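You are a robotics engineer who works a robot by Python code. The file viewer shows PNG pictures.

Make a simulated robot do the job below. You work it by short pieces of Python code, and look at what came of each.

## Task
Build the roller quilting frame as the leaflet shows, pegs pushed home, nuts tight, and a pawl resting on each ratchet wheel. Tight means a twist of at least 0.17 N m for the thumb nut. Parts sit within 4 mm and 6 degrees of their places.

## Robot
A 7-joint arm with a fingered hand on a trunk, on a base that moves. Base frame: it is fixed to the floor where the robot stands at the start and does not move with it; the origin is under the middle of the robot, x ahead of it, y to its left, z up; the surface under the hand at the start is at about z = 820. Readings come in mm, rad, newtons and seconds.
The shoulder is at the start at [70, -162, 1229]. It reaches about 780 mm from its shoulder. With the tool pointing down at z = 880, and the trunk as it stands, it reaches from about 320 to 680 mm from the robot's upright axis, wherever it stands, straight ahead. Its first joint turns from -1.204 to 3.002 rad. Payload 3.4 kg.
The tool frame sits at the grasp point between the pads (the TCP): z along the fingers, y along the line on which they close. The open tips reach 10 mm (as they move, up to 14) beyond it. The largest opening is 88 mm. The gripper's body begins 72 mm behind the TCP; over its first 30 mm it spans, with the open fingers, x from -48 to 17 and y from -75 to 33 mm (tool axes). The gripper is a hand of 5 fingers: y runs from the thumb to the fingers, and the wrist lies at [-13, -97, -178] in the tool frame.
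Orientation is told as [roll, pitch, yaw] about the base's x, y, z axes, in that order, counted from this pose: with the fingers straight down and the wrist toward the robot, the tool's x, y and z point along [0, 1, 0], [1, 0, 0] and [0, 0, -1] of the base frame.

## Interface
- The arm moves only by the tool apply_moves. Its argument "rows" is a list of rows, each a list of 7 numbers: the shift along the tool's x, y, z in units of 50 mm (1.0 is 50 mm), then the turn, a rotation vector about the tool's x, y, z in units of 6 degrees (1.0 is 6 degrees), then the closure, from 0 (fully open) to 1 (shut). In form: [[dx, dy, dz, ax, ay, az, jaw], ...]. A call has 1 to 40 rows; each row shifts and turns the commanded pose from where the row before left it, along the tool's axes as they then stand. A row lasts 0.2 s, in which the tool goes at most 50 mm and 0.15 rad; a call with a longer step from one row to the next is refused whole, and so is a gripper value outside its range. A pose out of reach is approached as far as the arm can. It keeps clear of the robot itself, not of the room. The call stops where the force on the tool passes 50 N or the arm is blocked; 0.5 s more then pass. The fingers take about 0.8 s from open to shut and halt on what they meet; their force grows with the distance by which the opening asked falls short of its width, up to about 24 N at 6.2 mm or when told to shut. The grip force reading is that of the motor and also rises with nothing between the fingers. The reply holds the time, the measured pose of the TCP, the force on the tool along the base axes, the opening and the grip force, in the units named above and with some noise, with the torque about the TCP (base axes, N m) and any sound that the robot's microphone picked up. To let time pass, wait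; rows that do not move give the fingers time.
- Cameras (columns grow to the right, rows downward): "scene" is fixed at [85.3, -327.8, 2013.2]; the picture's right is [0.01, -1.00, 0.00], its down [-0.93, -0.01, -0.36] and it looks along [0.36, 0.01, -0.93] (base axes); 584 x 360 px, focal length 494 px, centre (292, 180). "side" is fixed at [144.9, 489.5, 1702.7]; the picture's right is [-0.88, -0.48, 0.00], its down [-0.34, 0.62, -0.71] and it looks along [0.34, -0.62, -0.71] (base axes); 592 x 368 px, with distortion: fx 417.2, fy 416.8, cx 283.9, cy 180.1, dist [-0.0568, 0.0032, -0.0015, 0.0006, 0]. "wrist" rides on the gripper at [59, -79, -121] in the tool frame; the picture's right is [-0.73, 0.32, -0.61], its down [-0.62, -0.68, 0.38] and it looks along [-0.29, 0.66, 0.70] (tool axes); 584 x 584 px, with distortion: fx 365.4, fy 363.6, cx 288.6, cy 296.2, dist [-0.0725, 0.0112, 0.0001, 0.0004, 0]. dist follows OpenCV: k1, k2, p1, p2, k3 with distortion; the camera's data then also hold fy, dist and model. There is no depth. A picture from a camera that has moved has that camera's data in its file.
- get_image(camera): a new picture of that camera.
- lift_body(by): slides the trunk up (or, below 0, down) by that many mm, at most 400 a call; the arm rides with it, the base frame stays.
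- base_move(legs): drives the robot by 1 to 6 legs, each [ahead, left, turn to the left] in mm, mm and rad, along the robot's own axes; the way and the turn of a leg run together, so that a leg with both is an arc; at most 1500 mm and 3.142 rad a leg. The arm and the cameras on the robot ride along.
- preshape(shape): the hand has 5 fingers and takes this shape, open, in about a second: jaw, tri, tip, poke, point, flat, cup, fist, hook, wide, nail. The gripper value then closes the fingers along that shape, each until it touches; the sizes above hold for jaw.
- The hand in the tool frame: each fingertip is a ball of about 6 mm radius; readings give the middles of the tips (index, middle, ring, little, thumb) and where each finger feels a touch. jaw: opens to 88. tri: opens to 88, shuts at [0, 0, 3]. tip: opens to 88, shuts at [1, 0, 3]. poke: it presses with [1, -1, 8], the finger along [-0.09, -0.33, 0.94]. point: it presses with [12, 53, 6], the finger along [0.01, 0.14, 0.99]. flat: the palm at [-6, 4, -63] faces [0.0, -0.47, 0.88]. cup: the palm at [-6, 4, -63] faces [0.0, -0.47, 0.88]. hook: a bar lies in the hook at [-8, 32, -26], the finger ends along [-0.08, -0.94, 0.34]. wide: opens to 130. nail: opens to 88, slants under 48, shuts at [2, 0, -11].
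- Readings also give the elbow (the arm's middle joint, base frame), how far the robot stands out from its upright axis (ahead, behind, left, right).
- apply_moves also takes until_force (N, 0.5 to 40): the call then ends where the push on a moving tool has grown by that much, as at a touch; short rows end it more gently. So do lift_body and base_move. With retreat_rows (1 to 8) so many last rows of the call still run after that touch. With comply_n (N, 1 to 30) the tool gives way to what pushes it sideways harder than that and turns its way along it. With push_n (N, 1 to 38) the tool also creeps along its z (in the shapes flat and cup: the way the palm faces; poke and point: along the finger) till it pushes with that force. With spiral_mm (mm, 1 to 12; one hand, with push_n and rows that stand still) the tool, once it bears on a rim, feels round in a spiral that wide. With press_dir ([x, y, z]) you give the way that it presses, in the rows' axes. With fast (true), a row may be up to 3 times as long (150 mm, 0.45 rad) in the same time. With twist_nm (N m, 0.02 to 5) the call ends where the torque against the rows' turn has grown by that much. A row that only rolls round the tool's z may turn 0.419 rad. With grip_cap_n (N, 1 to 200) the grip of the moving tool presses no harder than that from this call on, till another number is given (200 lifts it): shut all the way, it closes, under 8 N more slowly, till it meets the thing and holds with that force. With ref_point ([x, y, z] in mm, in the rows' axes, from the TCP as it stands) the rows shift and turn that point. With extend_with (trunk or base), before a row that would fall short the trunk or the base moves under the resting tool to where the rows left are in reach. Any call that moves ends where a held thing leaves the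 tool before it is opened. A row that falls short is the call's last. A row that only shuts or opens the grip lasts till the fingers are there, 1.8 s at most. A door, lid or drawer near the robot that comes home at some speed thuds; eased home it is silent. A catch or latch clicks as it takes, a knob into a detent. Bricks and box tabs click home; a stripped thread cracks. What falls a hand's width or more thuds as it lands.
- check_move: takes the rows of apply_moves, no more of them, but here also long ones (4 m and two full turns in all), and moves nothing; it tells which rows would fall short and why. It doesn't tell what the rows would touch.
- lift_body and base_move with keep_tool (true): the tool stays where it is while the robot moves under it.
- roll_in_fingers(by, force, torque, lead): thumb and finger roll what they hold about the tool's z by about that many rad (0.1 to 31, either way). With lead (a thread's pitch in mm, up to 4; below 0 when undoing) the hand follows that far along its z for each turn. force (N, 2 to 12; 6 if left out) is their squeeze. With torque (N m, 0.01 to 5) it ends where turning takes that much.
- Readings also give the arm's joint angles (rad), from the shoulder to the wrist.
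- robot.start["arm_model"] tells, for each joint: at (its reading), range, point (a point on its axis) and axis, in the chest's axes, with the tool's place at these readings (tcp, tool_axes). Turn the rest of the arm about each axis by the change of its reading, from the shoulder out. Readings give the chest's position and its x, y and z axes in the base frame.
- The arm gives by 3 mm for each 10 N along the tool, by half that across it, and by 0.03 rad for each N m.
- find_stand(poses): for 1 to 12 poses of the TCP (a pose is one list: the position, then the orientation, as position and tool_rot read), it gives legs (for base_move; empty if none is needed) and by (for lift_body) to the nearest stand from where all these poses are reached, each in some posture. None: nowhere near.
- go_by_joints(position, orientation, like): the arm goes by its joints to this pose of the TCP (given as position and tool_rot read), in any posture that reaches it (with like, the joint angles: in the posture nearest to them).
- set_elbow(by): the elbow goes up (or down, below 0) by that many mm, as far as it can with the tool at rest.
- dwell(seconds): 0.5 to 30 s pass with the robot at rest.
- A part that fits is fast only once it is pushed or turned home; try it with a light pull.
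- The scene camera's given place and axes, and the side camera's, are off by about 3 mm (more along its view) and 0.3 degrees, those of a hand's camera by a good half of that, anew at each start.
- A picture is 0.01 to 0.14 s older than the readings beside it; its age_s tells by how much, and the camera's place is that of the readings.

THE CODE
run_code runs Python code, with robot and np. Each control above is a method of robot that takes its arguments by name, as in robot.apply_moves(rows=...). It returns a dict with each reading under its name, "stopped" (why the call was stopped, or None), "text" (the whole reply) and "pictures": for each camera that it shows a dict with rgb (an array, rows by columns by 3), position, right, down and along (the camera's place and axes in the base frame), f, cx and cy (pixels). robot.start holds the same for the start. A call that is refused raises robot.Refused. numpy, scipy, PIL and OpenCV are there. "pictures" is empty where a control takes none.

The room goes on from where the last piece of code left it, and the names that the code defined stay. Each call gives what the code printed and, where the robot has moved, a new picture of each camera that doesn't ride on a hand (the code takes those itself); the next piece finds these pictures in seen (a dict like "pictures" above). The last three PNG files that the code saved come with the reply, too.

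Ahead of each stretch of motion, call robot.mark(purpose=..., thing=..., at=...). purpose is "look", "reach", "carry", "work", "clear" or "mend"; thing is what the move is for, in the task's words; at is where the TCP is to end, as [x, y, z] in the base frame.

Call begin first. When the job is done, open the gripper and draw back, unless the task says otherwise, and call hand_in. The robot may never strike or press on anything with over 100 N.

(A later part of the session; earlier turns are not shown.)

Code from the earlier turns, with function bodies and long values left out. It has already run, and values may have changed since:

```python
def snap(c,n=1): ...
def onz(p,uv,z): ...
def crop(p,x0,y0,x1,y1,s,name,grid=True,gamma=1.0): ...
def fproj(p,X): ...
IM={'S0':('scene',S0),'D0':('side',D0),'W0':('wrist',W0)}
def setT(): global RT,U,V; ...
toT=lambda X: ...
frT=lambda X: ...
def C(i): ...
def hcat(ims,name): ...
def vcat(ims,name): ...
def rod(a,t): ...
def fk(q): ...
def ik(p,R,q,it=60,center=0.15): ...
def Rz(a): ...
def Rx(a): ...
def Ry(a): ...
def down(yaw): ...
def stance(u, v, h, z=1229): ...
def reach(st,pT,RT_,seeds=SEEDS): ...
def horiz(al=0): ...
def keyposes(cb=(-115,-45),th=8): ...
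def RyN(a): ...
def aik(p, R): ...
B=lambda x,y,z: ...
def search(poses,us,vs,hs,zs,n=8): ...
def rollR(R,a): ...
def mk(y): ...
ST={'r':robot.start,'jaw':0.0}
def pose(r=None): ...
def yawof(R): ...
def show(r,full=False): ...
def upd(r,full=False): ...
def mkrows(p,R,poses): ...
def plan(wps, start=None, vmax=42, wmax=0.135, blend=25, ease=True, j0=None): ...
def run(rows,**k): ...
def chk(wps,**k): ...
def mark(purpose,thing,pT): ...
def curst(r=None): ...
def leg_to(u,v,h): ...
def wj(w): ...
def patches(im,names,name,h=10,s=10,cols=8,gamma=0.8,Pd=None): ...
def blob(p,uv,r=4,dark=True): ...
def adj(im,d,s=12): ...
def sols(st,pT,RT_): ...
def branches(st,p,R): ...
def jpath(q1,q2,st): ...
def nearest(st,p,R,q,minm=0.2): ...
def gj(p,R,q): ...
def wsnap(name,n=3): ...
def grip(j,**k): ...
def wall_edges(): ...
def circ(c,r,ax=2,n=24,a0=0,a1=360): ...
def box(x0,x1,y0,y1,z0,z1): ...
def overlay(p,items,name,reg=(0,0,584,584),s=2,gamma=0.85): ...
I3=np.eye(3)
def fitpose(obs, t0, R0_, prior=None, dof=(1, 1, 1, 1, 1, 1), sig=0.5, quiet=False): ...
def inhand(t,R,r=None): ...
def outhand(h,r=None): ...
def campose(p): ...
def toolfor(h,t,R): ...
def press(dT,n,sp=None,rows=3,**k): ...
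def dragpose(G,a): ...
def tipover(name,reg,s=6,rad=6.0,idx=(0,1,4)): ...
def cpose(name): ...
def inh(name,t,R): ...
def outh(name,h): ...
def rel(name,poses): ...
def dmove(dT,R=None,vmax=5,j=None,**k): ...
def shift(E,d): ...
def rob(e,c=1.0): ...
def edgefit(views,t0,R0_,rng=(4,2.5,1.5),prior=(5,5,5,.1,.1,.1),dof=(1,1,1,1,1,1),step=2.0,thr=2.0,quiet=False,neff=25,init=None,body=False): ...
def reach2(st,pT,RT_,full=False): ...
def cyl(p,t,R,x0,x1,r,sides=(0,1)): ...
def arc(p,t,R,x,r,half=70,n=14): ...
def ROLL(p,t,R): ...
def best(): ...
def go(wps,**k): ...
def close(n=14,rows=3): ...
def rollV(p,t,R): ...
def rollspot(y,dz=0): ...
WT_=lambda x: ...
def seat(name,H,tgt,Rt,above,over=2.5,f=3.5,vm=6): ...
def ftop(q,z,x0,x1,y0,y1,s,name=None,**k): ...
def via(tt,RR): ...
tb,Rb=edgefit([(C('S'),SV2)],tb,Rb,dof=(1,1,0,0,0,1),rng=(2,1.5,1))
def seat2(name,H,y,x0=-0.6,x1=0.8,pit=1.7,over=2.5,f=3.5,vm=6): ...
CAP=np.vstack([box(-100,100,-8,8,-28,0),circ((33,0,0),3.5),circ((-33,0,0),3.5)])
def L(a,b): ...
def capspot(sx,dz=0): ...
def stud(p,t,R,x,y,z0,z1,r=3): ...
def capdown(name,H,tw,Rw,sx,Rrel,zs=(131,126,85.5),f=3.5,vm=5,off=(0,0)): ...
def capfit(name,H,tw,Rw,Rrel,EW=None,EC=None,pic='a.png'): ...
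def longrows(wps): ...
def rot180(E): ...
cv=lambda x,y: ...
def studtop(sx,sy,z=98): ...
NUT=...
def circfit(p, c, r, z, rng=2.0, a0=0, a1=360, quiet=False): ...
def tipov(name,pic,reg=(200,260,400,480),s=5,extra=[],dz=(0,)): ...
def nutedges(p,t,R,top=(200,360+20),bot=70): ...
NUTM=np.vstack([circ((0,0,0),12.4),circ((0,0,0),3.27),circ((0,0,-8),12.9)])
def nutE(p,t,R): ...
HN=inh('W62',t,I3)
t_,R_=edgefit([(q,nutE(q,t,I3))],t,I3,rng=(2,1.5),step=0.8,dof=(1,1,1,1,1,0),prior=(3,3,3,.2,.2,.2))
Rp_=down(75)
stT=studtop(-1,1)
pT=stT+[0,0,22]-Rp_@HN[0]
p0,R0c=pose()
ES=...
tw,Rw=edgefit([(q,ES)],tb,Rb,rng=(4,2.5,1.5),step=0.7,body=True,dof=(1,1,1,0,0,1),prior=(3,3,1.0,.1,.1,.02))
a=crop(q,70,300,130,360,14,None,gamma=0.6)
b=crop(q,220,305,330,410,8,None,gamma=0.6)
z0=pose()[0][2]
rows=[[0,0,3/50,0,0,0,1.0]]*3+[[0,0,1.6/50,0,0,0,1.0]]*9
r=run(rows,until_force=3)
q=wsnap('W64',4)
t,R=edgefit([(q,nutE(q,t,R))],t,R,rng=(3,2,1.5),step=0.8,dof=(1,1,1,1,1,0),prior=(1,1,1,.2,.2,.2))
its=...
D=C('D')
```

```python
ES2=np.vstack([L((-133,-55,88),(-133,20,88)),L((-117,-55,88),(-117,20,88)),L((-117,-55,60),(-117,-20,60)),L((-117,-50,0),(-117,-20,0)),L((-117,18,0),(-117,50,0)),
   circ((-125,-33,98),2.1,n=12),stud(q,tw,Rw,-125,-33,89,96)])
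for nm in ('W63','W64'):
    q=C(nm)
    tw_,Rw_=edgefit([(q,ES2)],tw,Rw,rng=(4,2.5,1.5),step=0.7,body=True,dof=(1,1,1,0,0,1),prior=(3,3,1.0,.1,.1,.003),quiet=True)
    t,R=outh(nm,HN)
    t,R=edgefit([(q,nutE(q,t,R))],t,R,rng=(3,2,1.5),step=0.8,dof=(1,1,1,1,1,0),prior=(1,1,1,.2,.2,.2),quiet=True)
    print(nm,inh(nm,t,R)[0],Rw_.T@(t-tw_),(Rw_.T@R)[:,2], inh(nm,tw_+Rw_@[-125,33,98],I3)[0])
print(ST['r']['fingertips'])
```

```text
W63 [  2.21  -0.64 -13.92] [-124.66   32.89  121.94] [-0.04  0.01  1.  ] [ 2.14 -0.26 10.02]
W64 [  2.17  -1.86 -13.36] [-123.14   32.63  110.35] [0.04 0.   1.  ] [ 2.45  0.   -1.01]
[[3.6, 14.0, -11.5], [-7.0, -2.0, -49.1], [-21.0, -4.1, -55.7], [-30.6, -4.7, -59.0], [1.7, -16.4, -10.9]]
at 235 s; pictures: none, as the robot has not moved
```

```python
IM['D']=('side',snap('side',10)); D=C('D')
uv=blob(D,(297.7,152.5),r=2); print(uv)
ED=np.vstack([L((-133,-60,88),(-133,-5,88)),L((-133,65,88),(-133,98,88)),L((-133,-60,60),(-133,98,60)),L((-133,100,5),(-133,100,85)),L((-117,-60,88),(-117,0,88)),L((-160,-70,0),(-160,98,0)),L((-160,100,-2),(-160,100,-26)),L((-158,100,0),(-135,100,0))])
td,Rd=edgefit([(D,ED)],tb,Rb,rng=(2,1.2),dof=(1,1,0,0,0,0),body=True)
for z in (106,108,110,112):
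    X=toT(onz(D,[uv],td[2]+z)[0]); print(z,Rd.T@(X-td))
for z in (106,108,110,112):
    q=C('W64'); c,_=circfit(q,(tw_+Rw_@[-123.1,32.6,0])[:2]+(110.35-z)*np.array([-0.4,0.5]),3.27,tw_[2]+z,rng=2.5,quiet=True); print(z,Rw_.T@(np.r_[c,tw_[2]+z]-tw_),_)
_=overlay(D,[(np.vstack([ED,circ((-125,33,110.3),12.4),circ((-125,33,110.3),3.3),circ((-125,-33,98),2),circ((-125,-33,88),3)]),td,Rd)],'a.png',s=16,reg=(268,135,335,200))
```

```text
[297.55 152.48]
t [-129.35  -56.89  853.3 ] rpy [0.   0.   5.77] n 281 / 299 med 0.31 sd [0.42 0.78 0.   0.   0.   0.  ]
106 [-123.5    34.67  106.  ]
108 [-125.27   33.23  108.  ]
110 [-127.04   31.79  110.  ]
112 [-128.81   30.35  112.  ]
106 [-125.27   35.84  106.  ] 3.3859257912033334
108 [-124.31   34.35  108.  ] 3.3271309254373533
110 [-123.35   32.86  110.  ] 3.2689663230968957
112 [-122.38   31.37  112.  ] 3.2059152916386666
at 235 s; pictures: a.png
```

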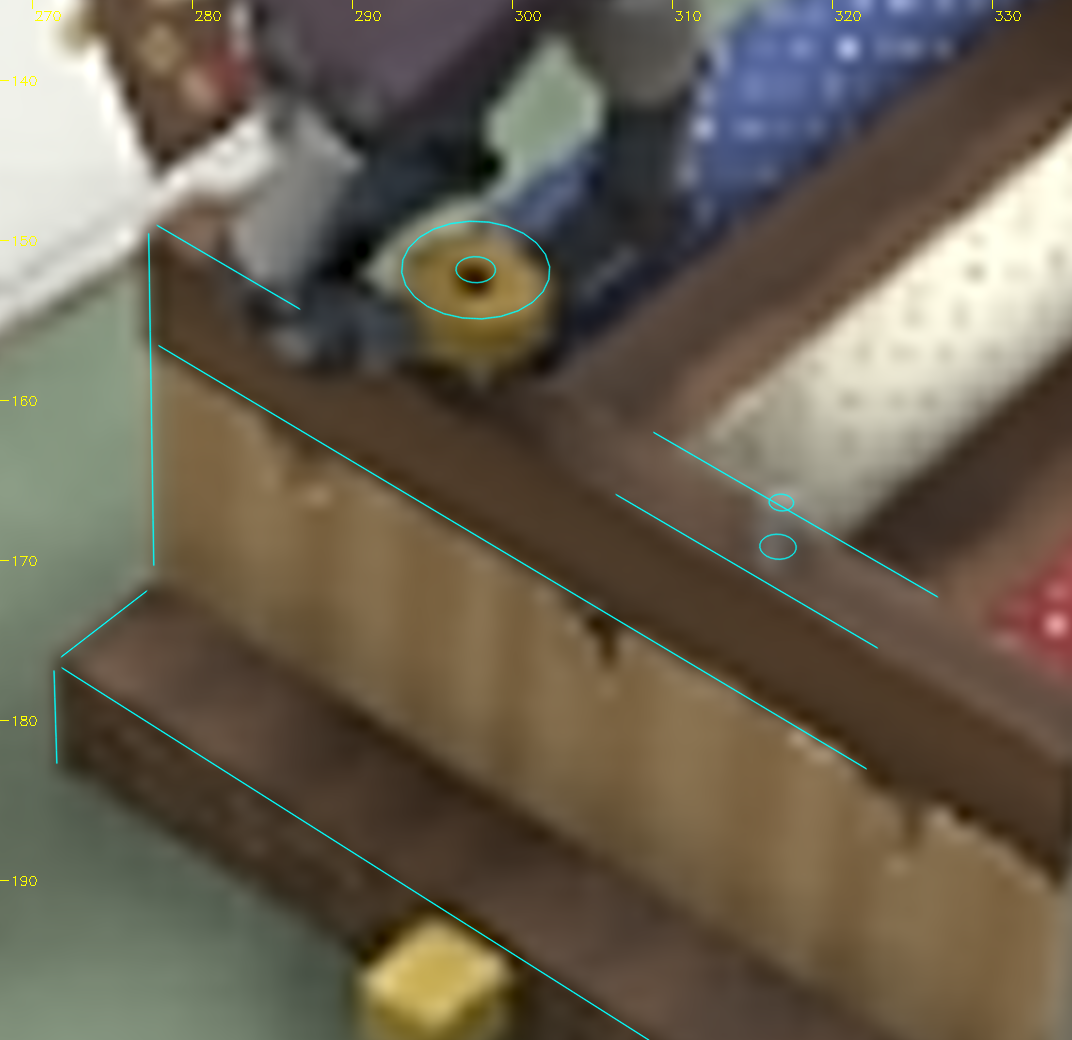

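```python
mark('work','thumb nut',pose()[0]-[0,0,8])
z0=pose()[0][2]
r=robot.roll_in_fingers(by=12.5,force=6,torque=0.22,lead=1.0); upd(r); print(r['text'])
def nutz(name,sx,sy,tw,Rw,z0=106,pic='a.png'):
    q=wsnap(name,4); best_=None
    # height of the nut's top, assuming it is on the stud's axis
    t=tw+Rw@[125*sx,33*sy,z0]
    t,R=edgefit([(q,nutE(q,t,I3))],t,I3,rng=(8,5,3,1.5),step=0.8,dof=(1,1,1,0,0,0),prior=(0.15,0.15,9,.2,.2,.2),quiet=True)
    print('nut in frame',Rw.T@(t-tw),'in tool',inh(name,t,R)[0])
    IM['D']=('side',snap('side',6)); D=C('D'); u,v=fproj(D,frT(t))
    hcat([overlay(q,[(NUTM,t,R)],None,s=6,reg=(210,290,350,430),gamma=0.6),crop(D,u-20,v-20,u+20,v+20,21,None,gamma=0.8)],pic)
    return q,t
q,t=nutz('W65',-1,1,tw_,Rw_)
```

```text
t 280.9 stop None | T [-256.16  -34.42  946.5 ] yaw 74.87 z [ 0. -0. -1.] | F [-0.16  0.47 -0.1 ] M [ 0.02  0.02 -0.01] w 25.8 g 0.1 q [-0.45  1.04  0.33  1.    1.94 -1.16 -1.68]
    fingers rolled: 12.497
    strokes: 23
time: 280.9
position: [515.1, -272.5, 946.5]
tool_rot: [0.002, 0.001, 0.974]
wrist_force: [0.5, 0.0, -0.1]
wrist_torque: [0.01, -0.02, -0.01]
width: 25.8
grip_force: 0.1
shape: nail
fingertips: [[4.8, 19.2, -10.5], [-6.7, -1.6, -42.9], [-21.2, -4.8, -49.7], [-30.8, -5.4, -54.4], [-1.4, -18.7, -11.4]]
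joint angles: [-0.45, 1.04, 0.33, 1.004, 1.943, -1.164, -1.684]
elbow: [265.6, -233.7, 1234.7]
trunk travel left (down, up): [-866.0, 74.0]
robot x, y, heading: [114.6, 175.6, 0.287]
stands out: [306.0, 261.0, 261.0, 668.0]
chest position: [116.8, 171.0, 1379.8]
chest axes: [[0.9608, 0.2771, 0.0004], [-0.2771, 0.9608, 0.0027], [0.0004, -0.0028, 1.0]]
fingers rolled: 12.497
strokes: 23
nut in frame [-125.14   32.89  104.66] in tool [  2.03  -1.48 -10.23]
at 281 s; pictures: scene, side, a.png
```

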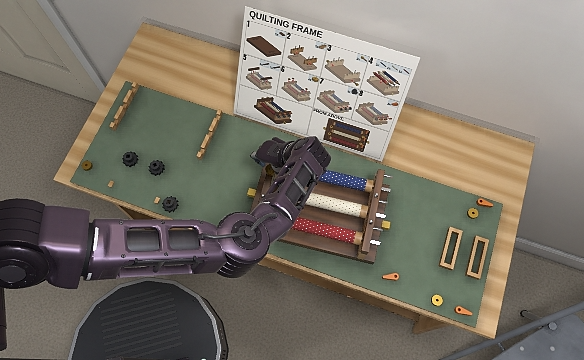

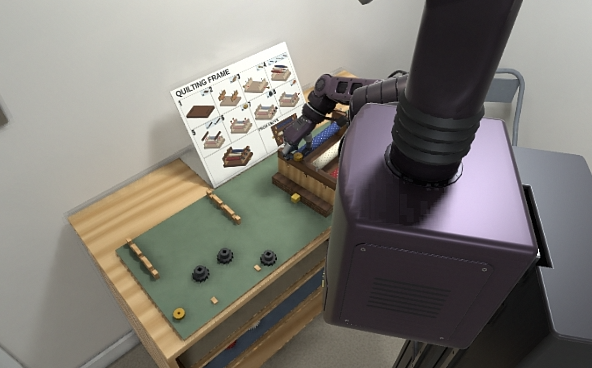

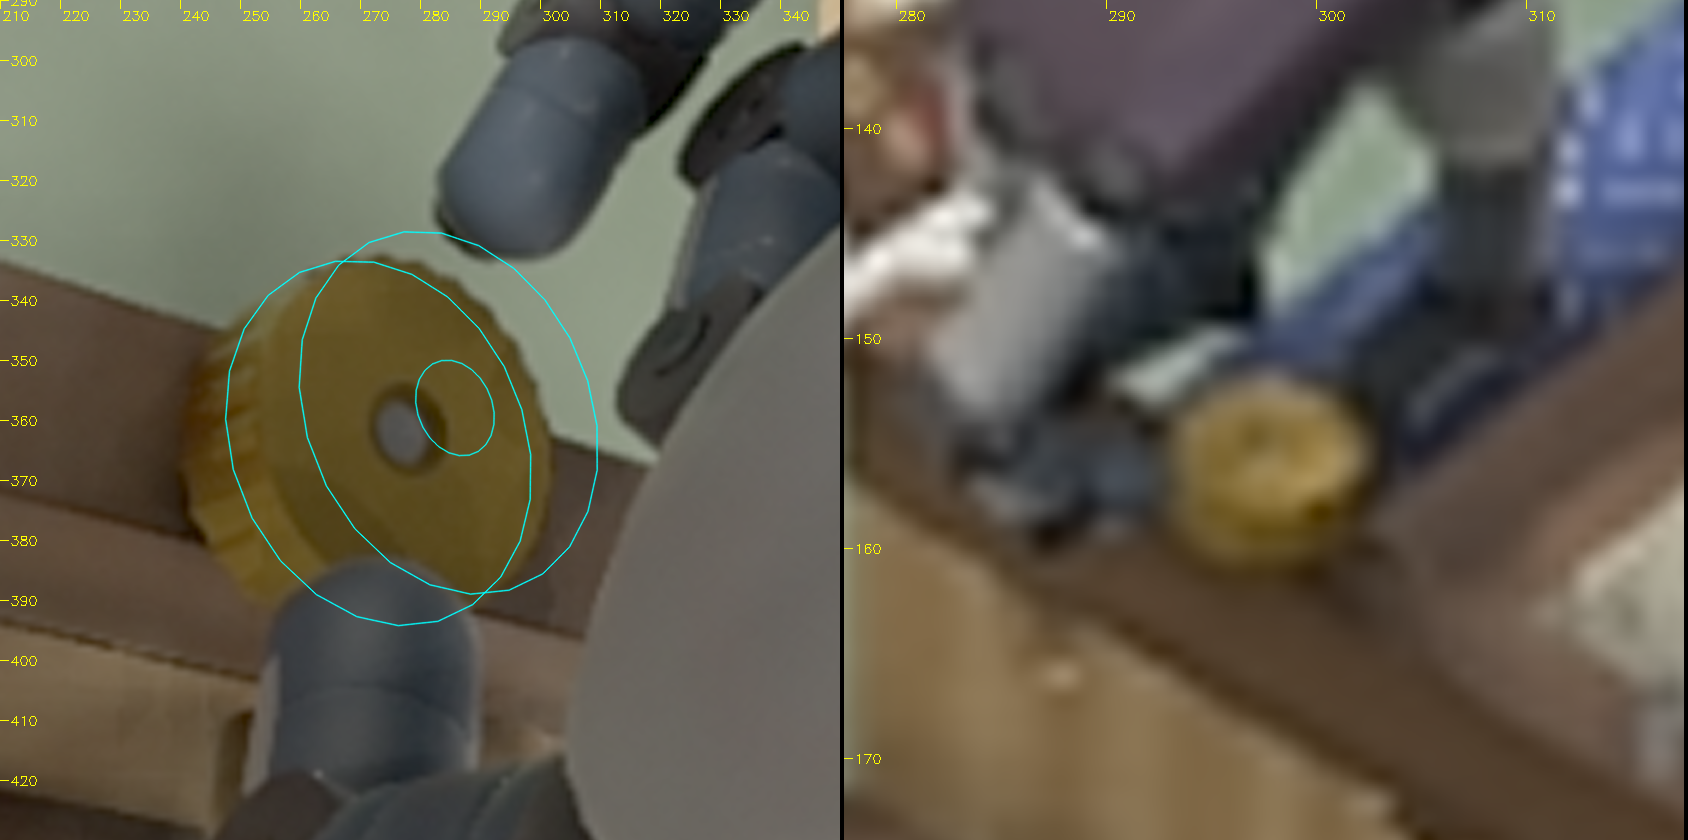

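```python
q=C('W65')
tw_,Rw_=edgefit([(q,ES2)],tw,Rw,rng=(4,2.5,1.5),step=0.7,body=True,dof=(1,1,1,0,0,1),prior=(3,3,1.0,.1,.1,.003))
t=tw_+Rw_@[-125,33,99]
t,R=edgefit([(q,nutE(q,t,I3))],t,I3,rng=(4,3,1.5),step=0.8,dof=(1,1,1,0,0,0),prior=(0.3,0.3,9,.2,.2,.2))
print('nut in frame',Rw_.T@(t-tw_),'in tool',inh('W65',t,R)[0], 'stud top in tool',inh('W65',tw_+Rw_@[-125,33,98],R)[0])
a=overlay(q,[(NUTM,t,R),(np.vstack([ES2,circ((-125,33,98),2.1)]),tw_,Rw_,(255,255,0))],None,s=10,reg=(225,315,325,415),gamma=0.6)
hcat([a,crop(q,225,315,320,415,10,None,gamma=0.6)],'a.png')
```

```text
t [-130.36  -56.19  850.79] rpy [0.   0.   5.96] n 330 / 383 med 0.32 sd [0.19 0.23 0.47 0.   0.   0.09]
t [-257.77  -36.21  950.76] rpy [0. 0. 0.] n 71 / 80 med 0.28 sd [0.2  0.19 0.33 0.   0.   0.  ]
nut in frame [-124.65   33.1    99.97] in tool [ 1.71 -1.12 -4.43] stud top in tool [ 1.92 -0.82 -2.46]
at 281 s; pictures: a.png
```

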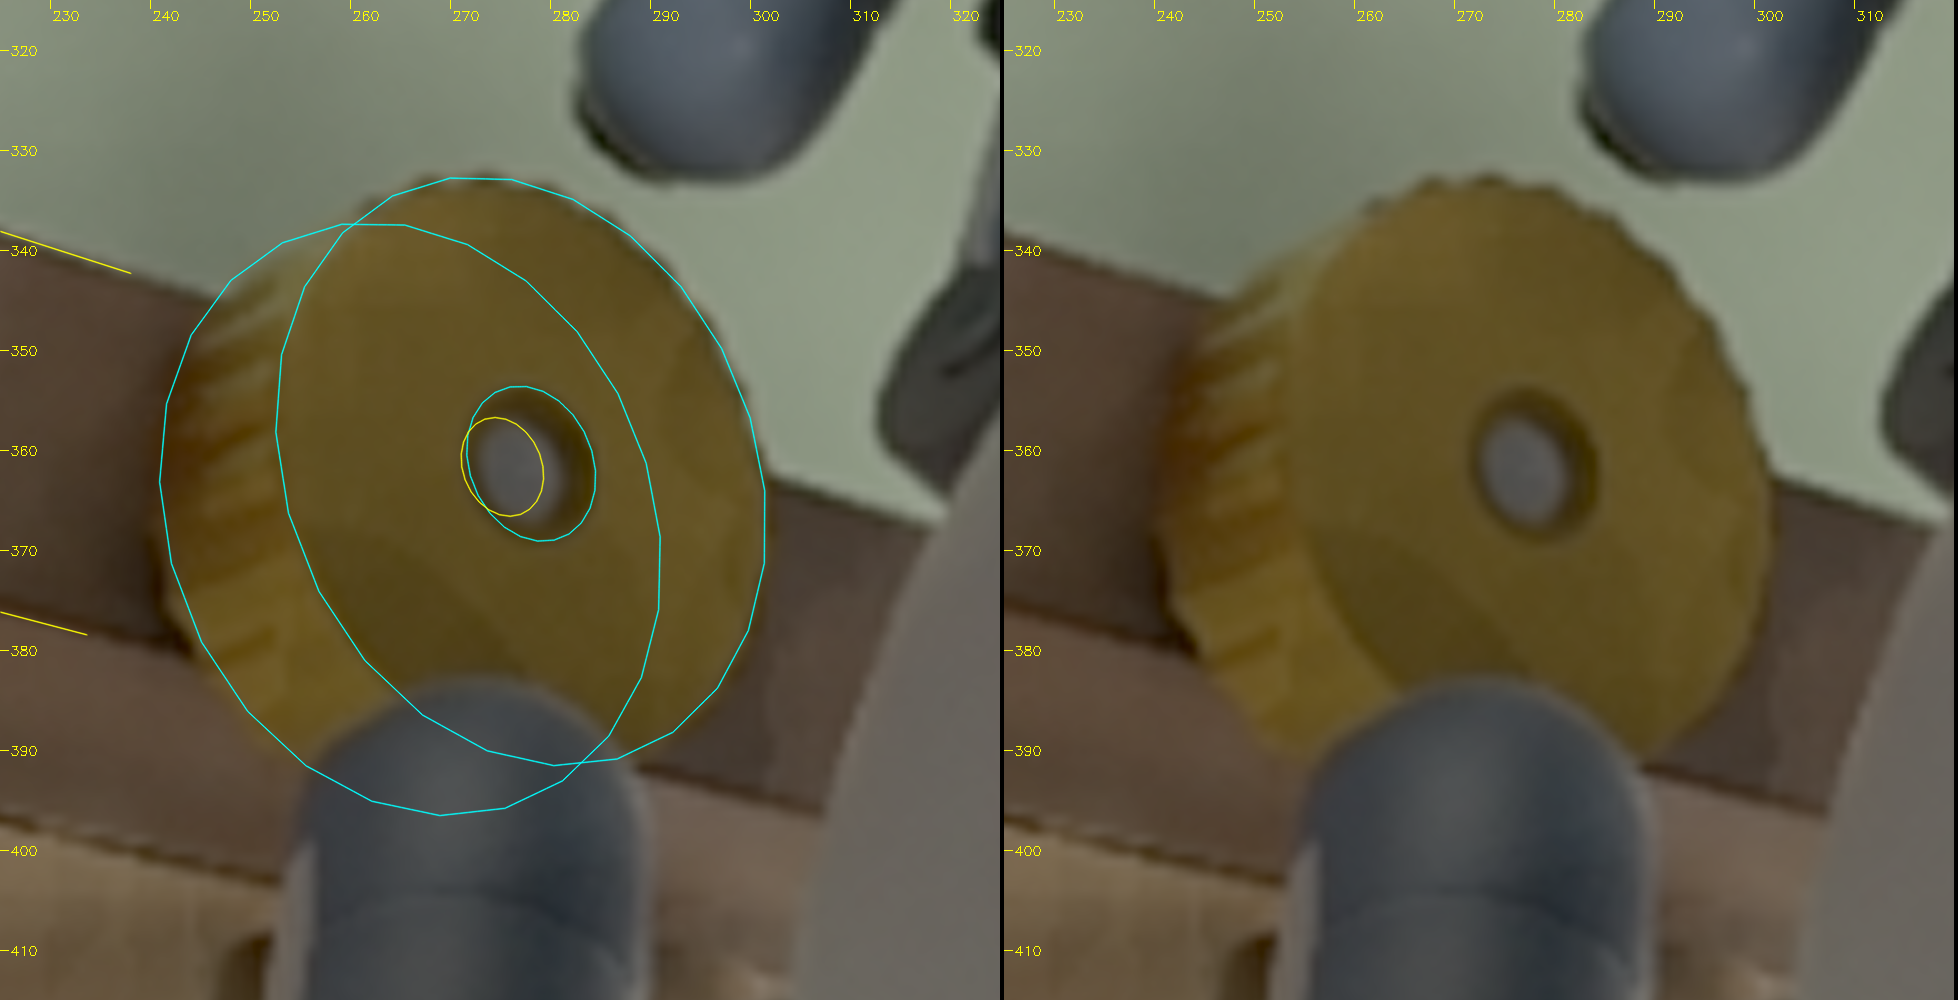

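```python
r=run([[0,-0.5/50,2.0/50,0,0,0,wj(32)],[0,-0.4/50,3.5/50,0,0,0,wj(32)],[0,0,2.3/50,0,0,0,wj(32)]])
r=robot.roll_in_fingers(by=6.3,force=6,torque=0.22,lead=2.0); upd(r); ST['jaw']=wj(26); print(r['text'].split('\n')[-4:], r['wrist_torque'])
q=wsnap('W66',4)
tw_,Rw_=edgefit([(q,ES2)],tw,Rw,rng=(4,2.5,1.5),step=0.7,body=True,dof=(1,1,1,0,0,1),prior=(3,3,1.0,.1,.1,.003))
t=tw_+Rw_@[-125,33,99]
t,R=edgefit([(q,nutE(q,t,I3))],t,I3,rng=(4,3,1.5),step=0.8,dof=(1,1,1,0,0,0),prior=(0.3,0.3,9,.2,.2,.2))
print('nut in frame',Rw_.T@(t-tw_),'in tool',inh('W66',t,R)[0])
a=overlay(q,[(NUTM,t,R),(np.vstack([ES2,circ((-125,33,98),2.1)]),tw_,Rw_,(255,255,0))],None,s=9,reg=(230,305,335,415),gamma=0.6)
hcat([a,crop(q,230,305,335,415,9,None,gamma=0.6)],'a.png')
```

```text
t 281.9 stop None | T [-258.05  -35.39  938.8 ] yaw 74.87 z [ 0. -0. -1.] | F [0.51 0.07 0.5 ] M [-0.    0.01 -0.02] w 31.8 g 0.1 q [-0.41  1.03  0.3   0.97  1.93 -1.17 -1.71]
    joints allow a turn about the tool's z of: [0.698, -0.349]
t 299.8 stop the arm has no room for the strokes | T [-255.77  -35.24  933.7 ] yaw 74.92 z [-0. -0. -1.] | F [-0.71 -1.3   3.6 ] M [0.   0.   0.01] w 17.4 g 9.2 q [-0.37  1.02  0.28  0.93  1.93 -1.18 -1.73]
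    mean force: [-0.63, 1.29, 4.02]
    touch: [[0.0, 10.0, -7.7], -, -, -, [1.7, -12.7, -11.8]]
    fingers rolled: 2.164
    strokes: 4
    stopped: the arm has no room for the strokes
['chest axes: [[0.9608, 0.2772, 0.0007], [-0.2772, 0.9608, 0.0019], [-0.0002, -0.002, 1.0]]', 'fingers rolled: 2.164', 'strokes: 4', 'stopped: the arm has no room for the strokes'] [0.0, 0.0, 0.01]
t [-129.87  -55.47  850.38] rpy [0.  0.  5.9] n 322 / 383 med 0.25 sd [0.2  0.24 0.41 0.   0.   0.09]
t [-257.08  -35.2   950.42] rpy [0. 0. 0.] n 70 / 80 med 0.39 sd [0.21 0.19 0.31 0.   0.   0.  ]
nut in frame [-124.46   33.24  100.03] in tool [  1.52   0.1  -17.14]
at 300 s; pictures: scene, side, a.png
```

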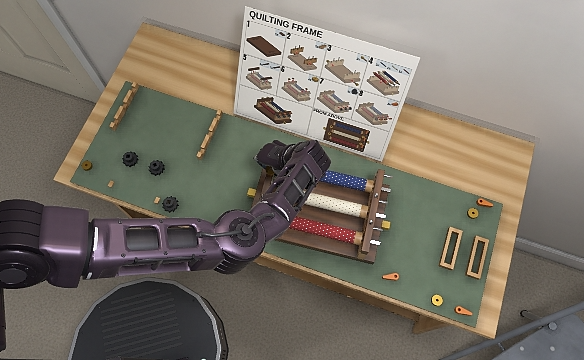

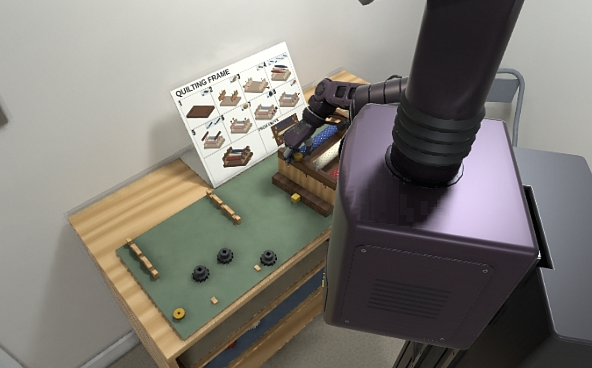

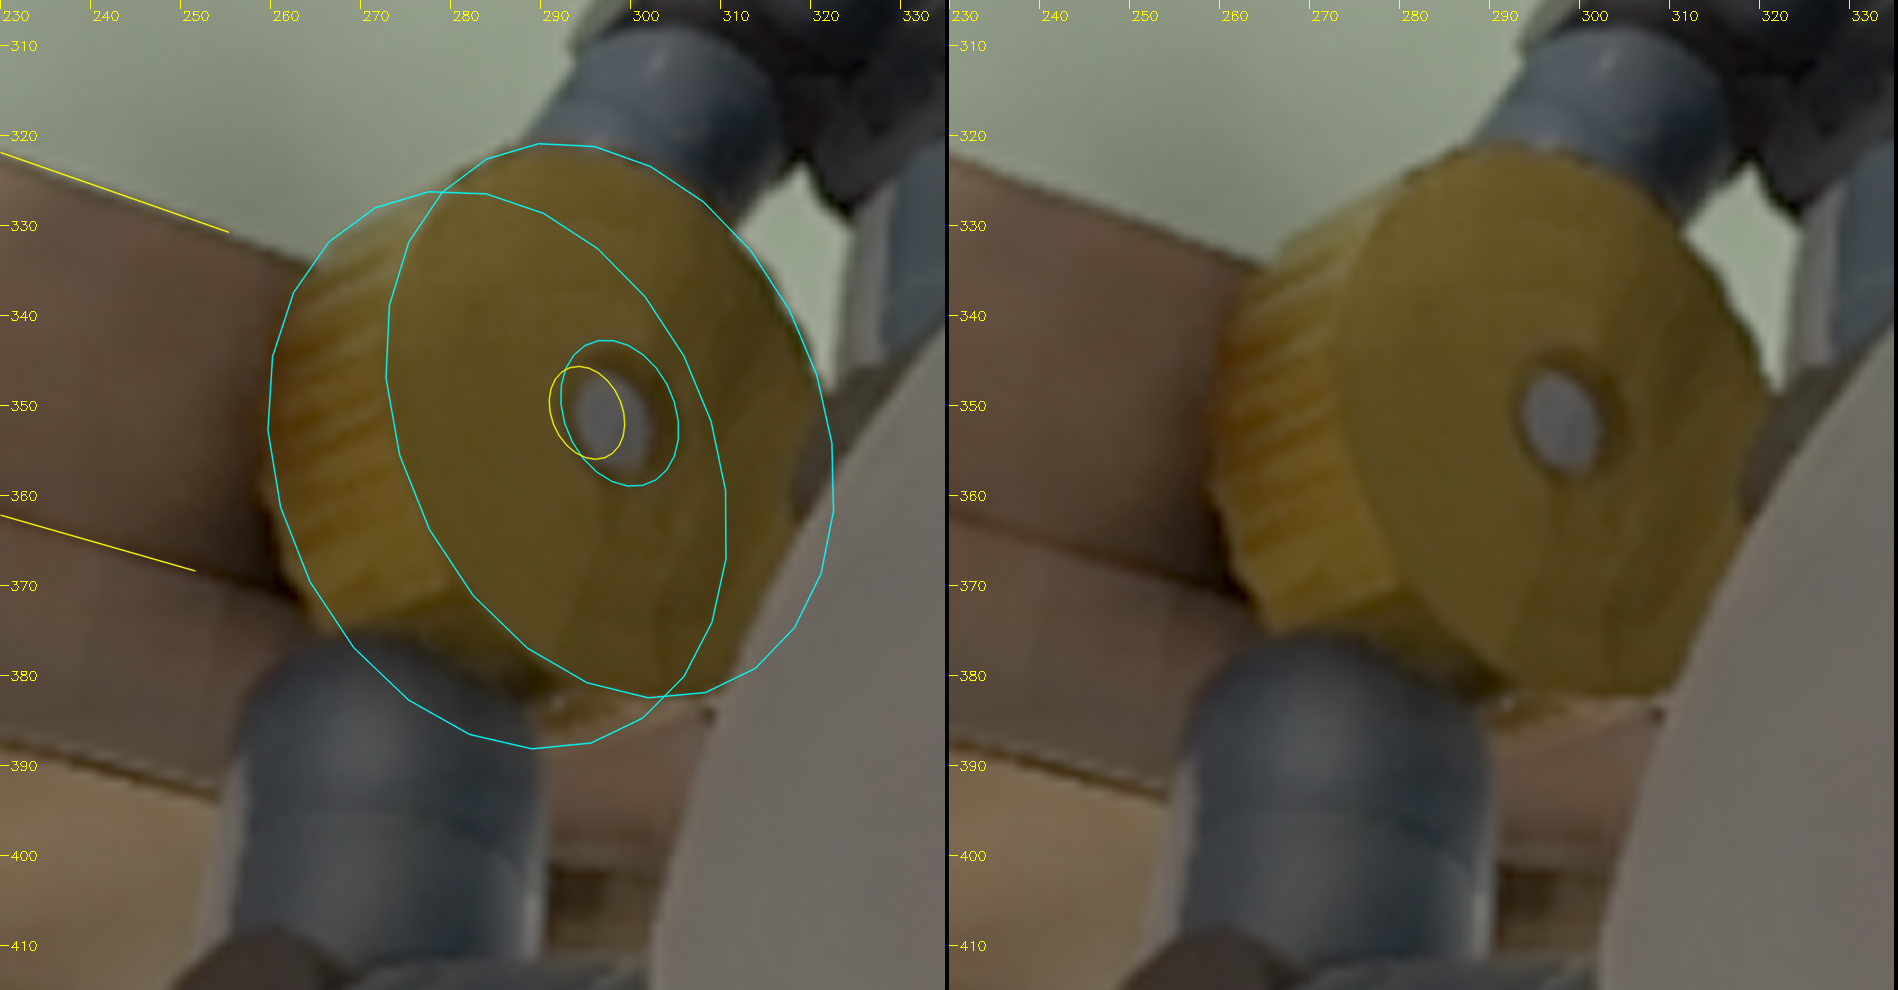

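```python
r=run([[0,0,0,0,0,0,wj(30)],[0,0,-4.0/50,0,0,0,wj(30)]])
r=upd(robot.apply_moves(rows=[[0,0,0,0,0,0,1.0]]*3,grip_cap_n=20)); ST['jaw']=1; print(r['fingertips'], r['wrist_torque'])
print(r['text'])
q=wsnap('W67',3)
crop(q,230,305,335,415,9,'a.png',gamma=0.6);
```

```text
t 301.8 stop None | T [-256.13  -34.2   936.9 ] yaw 74.92 z [-0. -0. -1.] | F [-0.79 -0.17  0.3 ] M [-0.   -0.02 -0.01] w 30.5 g 0.0 q [-0.4   1.02  0.3   0.95  1.93 -1.17 -1.71]
    joints allow a turn about the tool's z of: [0.698, -0.349]
t 303.5 stop None | T [-256.19  -34.33  936.8 ] yaw 74.92 z [-0. -0. -1.] | F [-0.23  0.66 -0.7 ] M [-0.    0.01  0.01] w 16.6 g 19.8 q [-0.4   1.02  0.3   0.95  1.93 -1.17 -1.71]
    mean force: [0.32, 0.28, 0.17]
    touch: [[1.9, 10.9, -10.5], -, -, -, [2.4, -12.7, -12.4]]
    joints allow a turn about the tool's z of: [0.698, -0.349]
[[2.4, 12.7, -10.7], [-7.0, -2.7, -48.2], [-19.2, -6.0, -53.5], [-30.0, -6.6, -58.3], [1.9, -16.7, -11.7]] [0.01, 0.0, 0.01]
time: 303.5
position: [515.2, -272.5, 936.8]
tool_rot: [0.004, 0.0, 0.975]
wrist_force: [0.7, 0.0, -0.7]
mean force: [0.32, 0.28, 0.17]
wrist_torque: [0.01, 0.0, 0.01]
width: 16.6
grip_force: 19.8
shape: nail
fingertips: [[2.4, 12.7, -10.7], [-7.0, -2.7, -48.2], [-19.2, -6.0, -53.5], [-30.0, -6.6, -58.3], [1.9, -16.7, -11.7]]
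touch: [[1.9, 10.9, -10.5], -, -, -, [2.4, -12.7, -12.4]]
joint angles: [-0.4, 1.025, 0.3, 0.953, 1.929, -1.173, -1.714]
elbow: [271.7, -230.4, 1226.8]
joints allow a turn about the tool's z of: [0.698, -0.349]
trunk travel left (down, up): [-866.0, 74.0]
robot x, y, heading: [114.6, 175.6, 0.287]
stands out: [306.0, 261.0, 261.0, 669.0]
chest position: [118.9, 171.5, 1379.5]
chest axes: [[0.9608, 0.2771, 0.0003], [-0.2771, 0.9608, 0.0027], [0.0004, -0.0026, 1.0]]
at 304 s; pictures: scene, side, a.png
```

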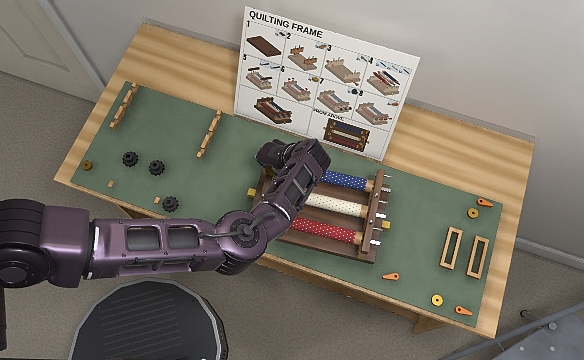

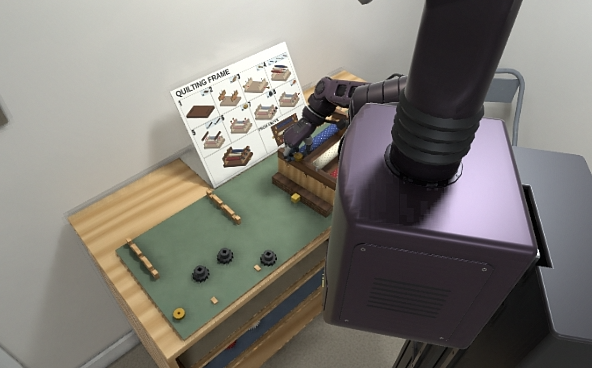

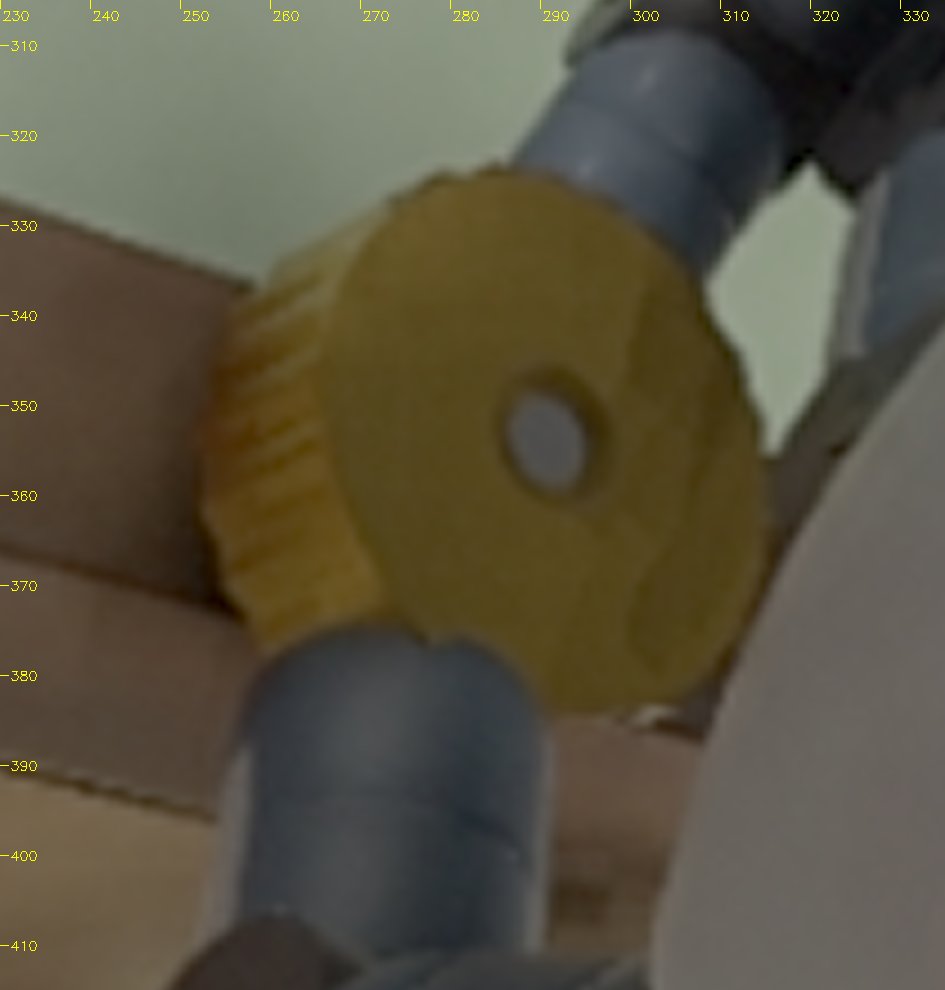

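```python
def twist(deg,nm,step=2.5,ref=(2.0,-0.8,-11),dz=0):
    n=int(round(abs(deg)/step)); y0=yawof(pose()[1])
    rows=[[0,0,dz/n/50,0,0,np.sign(deg)*step/6,float(ST['jaw'])]]*n
    r=robot.apply_moves(rows=[[float(x) for x in a] for a in rows],twist_nm=nm,ref_point=[float(x) for x in ref]); upd(r)
    print('turned',y0-yawof(pose()[1]),'torque',r['wrist_torque'],r['fingertips'][0],r['fingertips'][4]); return r
r=twist(35,0.24)
q=wsnap('W68',3)
crop(q,230,305,335,415,9,'a.png',gamma=0.6);
```

```text
t 308.3 stop stopped in row 14: the torque grew by the amount asked; the commanded pose is now the measured one | T [-253.94  -35.03  938.7 ] yaw 42.44 z [-0.01 -0.   -1.  ] | F [-1.02  0.81 -0.8 ] M [-0.01  0.08  0.26] w 15.9 g 20.2 q [-0.74  0.96  0.46  1.31  1.83 -0.69 -1.06]
    touch: [[2.0, 11.4, -10.4], -, -, -, [-0.1, -11.9, -12.1]]
    joints allow a turn about the tool's z of: [0.175, -0.873]
    stopped in row 14: the torque grew by the amount asked; the commanded pose is now the measured one
turned 32.486706983917685 torque [0.08, -0.02, 0.26] [2.9, 14.7, -9.6] [-0.8, -15.6, -11.6]
at 308 s; pictures: scene, side, a.png
```

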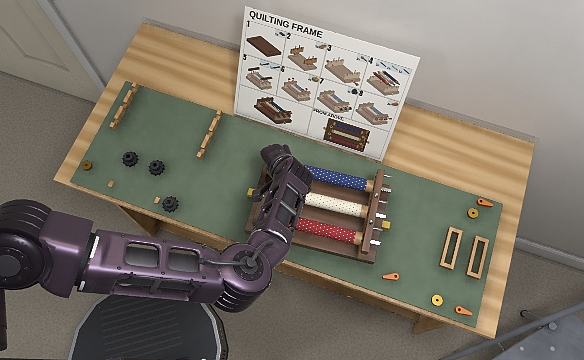

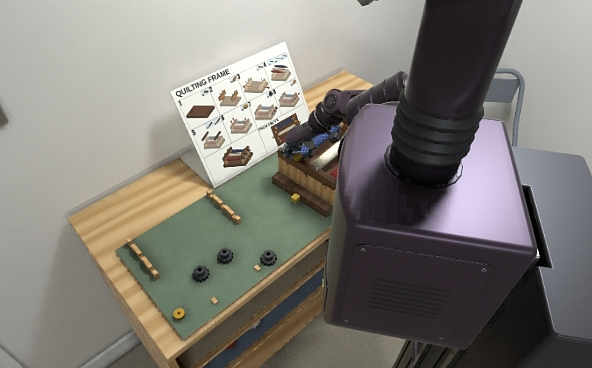

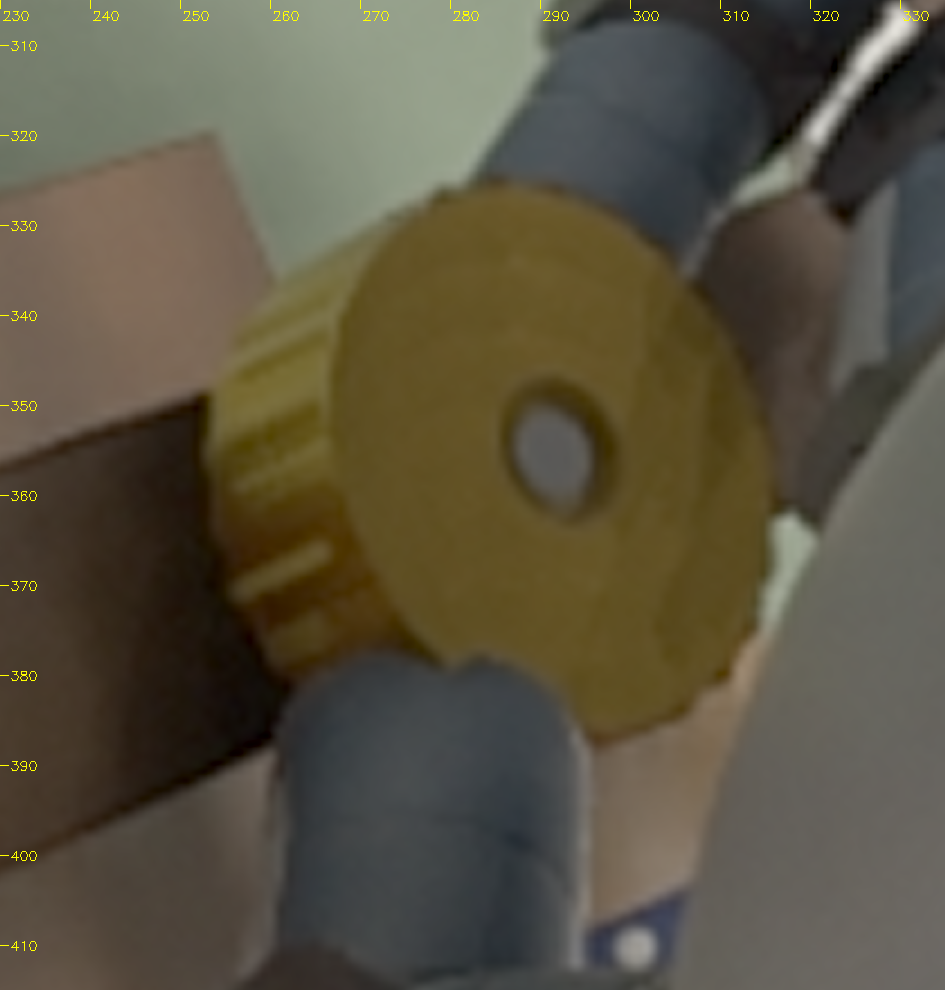

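```python
p0,R0c=pose()
mark('clear','thumb nut',p0+[0,0,35])
grip(wj(34))
ZN=836.8
Rg=down(70); HN0=np.array([2.0,-0.6,-11.6])
c,_=circfit(C('W60'),NUT['A'][:2],3.27,ZN,rng=2.5); c1,_=circfit(C('W51'),NUT['A'][:2],3.27,ZN,rng=2)
NUT['A']=np.r_[(c+c1)/2,ZN]
g=NUT['A']-Rg@HN0
mark('reach','thumb nut',g)
r=go([(p0+[0,0,25],None,None),(p0+[-50,-12,40],down(48),None),(g+[70,15,85],Rg,wj(38)),(g+[0,0,22],None,None)],vmax=42,blend=16)
q=wsnap('W69',4)
c,_=circfit(q,NUT['A'][:2],3.27,ZN,rng=2.5)
print(inh('W69',np.r_[c,ZN],I3)[0])
_=overlay(q,[(NUTM,np.r_[c,ZN],I3)],'a.png',s=4,reg=(150,260,400,500))
```

```text
t 309.6 stop None | T [-254.29  -34.62  936.3 ] yaw 42.04 z [-0. -0. -1.] | F [-1.64 -0.46  0.2 ] M [ 0.01 -0.02  0.03] w 37.2 g 0.0 q [-0.74  0.96  0.46  1.31  1.83 -0.68 -1.05]
    mean force: [0.06, 0.48, 0.08]
    touch: [[-3.2, 20.3, -4.9], -, -, -, -]
    joints allow a turn about the tool's z of: [0.175, -0.873]
c [-729.75 -144.79] r 3.27 med 0.06 72
c [-729.41 -146.32] r 3.27 med 0.09 72
t 313.7 stop None | T [-729.1  -142.49  845.7 ] yaw 70.00 z [ 0. -0. -1.] | F [1.23 0.11 0.  ] M [-0.02 -0.05  0.01] w 38.4 g 0.0 q [ 0.14  0.35 -0.52  1.46  0.51 -0.79 -0.23]
    joints allow a turn about the tool's z of: [0.873, -1.745]
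c [-729.21 -145.85] r 3.18 med 0.10 72
[ 2.36 -1.78  9.41]
at 314 s; pictures: scene, side, a.png
```

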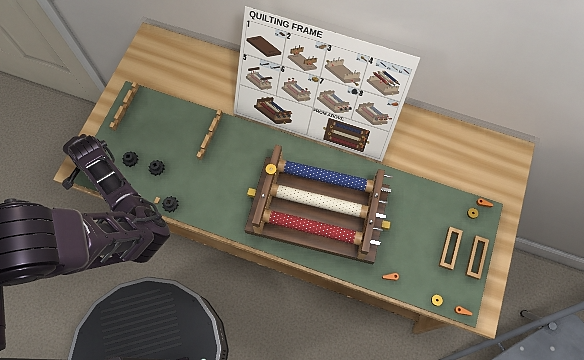

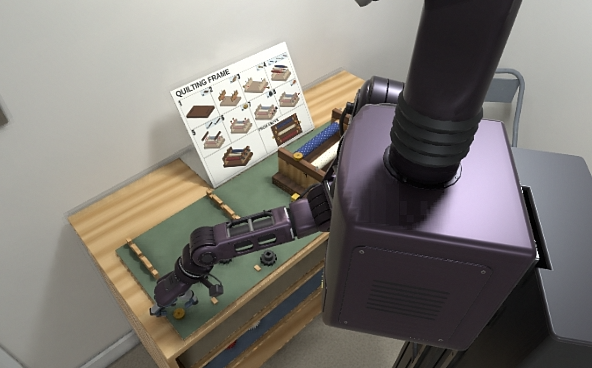

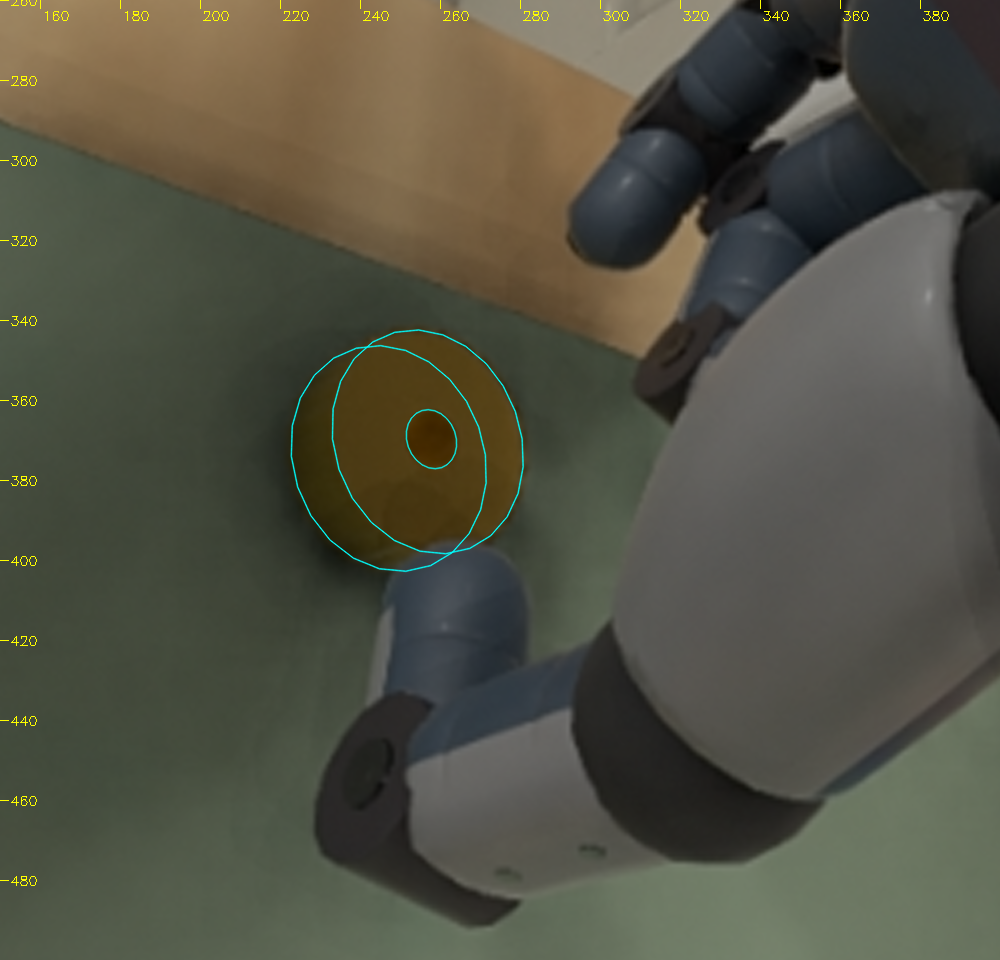

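```python
def nutpick(name,c,zn=ZN):
    h=inh(name,np.r_[c,zn],I3)[0]; d=h-np.array([1.6,-0.3,-11.4])
    fr=[(1,0.3),(0,0.32),(0,0.24),(0,0.14)]
    rows=[[float(d[0]*a/50),float(d[1]*a/50),float(d[2]*b/50),0,0,0,wj(35)] for a,b in fr]
    r=run(rows,until_force=3)
    r=upd(robot.apply_moves(rows=[[0,0,0,0,0,0,1.0]]*2,grip_cap_n=7)); ST['jaw']=1; print(r['fingertips'][0],r['fingertips'][4])
    return r
r=nutpick('W69',c)
q=wsnap('W70',3)
t=outh('W70',(np.array([1.6,-0.3,-11.4]),I3))[0]; t[2]=ZN
t,R=edgefit([(q,nutE(q,t,I3))],t,I3,rng=(5,3,1.5),step=0.8,dof=(1,1,0,0,0,0))
HN=inh('W70',t,I3); print(HN[0])
_=overlay(q,[(NUTM,t,I3)],'b.png',s=6,reg=(220,280,380,440))
assert 15<r['width']<23
Rp_=down(88); stT=studtop(-1,-1)
pT=stT+[0,0,18]-Rp_@HN[0]
mark('carry','thumb nut',stT+[0,0,9]-Rp_@HN[0])
p0,R0c=pose()
r=go([(p0+[0,0,30],None,None),(p0+[60,8,100],None,None),(pT+[-60,-6,22],Rp_,None),(pT+[-8,-1,8],None,None),(pT,None,None)],vmax=40,blend=16)
q=wsnap('W71',4)
t,R=outh('W71',HN)
_=overlay(q,[(NUTM,t,R),(CAP,capspot(-1),Rb@Rz(90),(255,255,0)),(np.vstack([stud(q,tb,Rb,-125,y,88,98) for y in(-33,33)]),tb,Rb,(255,255,0))],'a.png',s=4,reg=(60,220,460,520))
```

```text
t 315.0 stop None | T [-728.32 -144.13  827.2 ] yaw 70.00 z [ 0. -0. -1.] | F [ 0.13 -0.38  0.5 ] M [-0.01  0.04 -0.01] w 36.3 g 0.0 q [ 0.14  0.33 -0.53  1.37  0.53 -0.72 -0.26]
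    joints allow a turn about the tool's z of: [0.873, -1.396]
t 316.7 stop None | T [-727.54 -143.64  827.1 ] yaw 70.00 z [ 0. -0. -1.] | F [ 1.21 -0.43  0.1 ] M [-0.01  0.02 -0.01] w 18.4 g 3.3 q [ 0.14  0.33 -0.53  1.37  0.53 -0.72 -0.26]
    mean force: [-0.18, -0.1, 0.14]
    touch: [[3.6, 10.9, -9.6], -, -, -, [4.0, -12.6, -12.5]]
    joints allow a turn about the tool's z of: [0.873, -1.396]
[1.4, 15.3, -10.0] [1.8, -17.9, -11.8]
t [-729.78 -147.46  836.8 ] rpy [0. 0. 0.] n 79 / 80 med 0.43 sd [0.08 0.07 0.   0.   0.   0.  ]
[  3.26   1.02 -10.09]
t 321.0 stop None | T [-247.48  -99.35  957.  ] yaw 88.10 z [-0.  0. -1.] | F [ 0.19 -0.25 -0.8 ] M [-0.03 -0.    0.  ] w 17.8 g 2.7 q [-0.82  1.04  0.49  1.23  2.05 -1.18 -1.85]
    touch: [[4.5, 11.0, -10.4], -, -, -, [3.9, -11.8, -11.4]]
    joints allow a turn about the tool's z of: [0.873, -1.745]
at 321 s; pictures: scene, side, b.png, a.png
```

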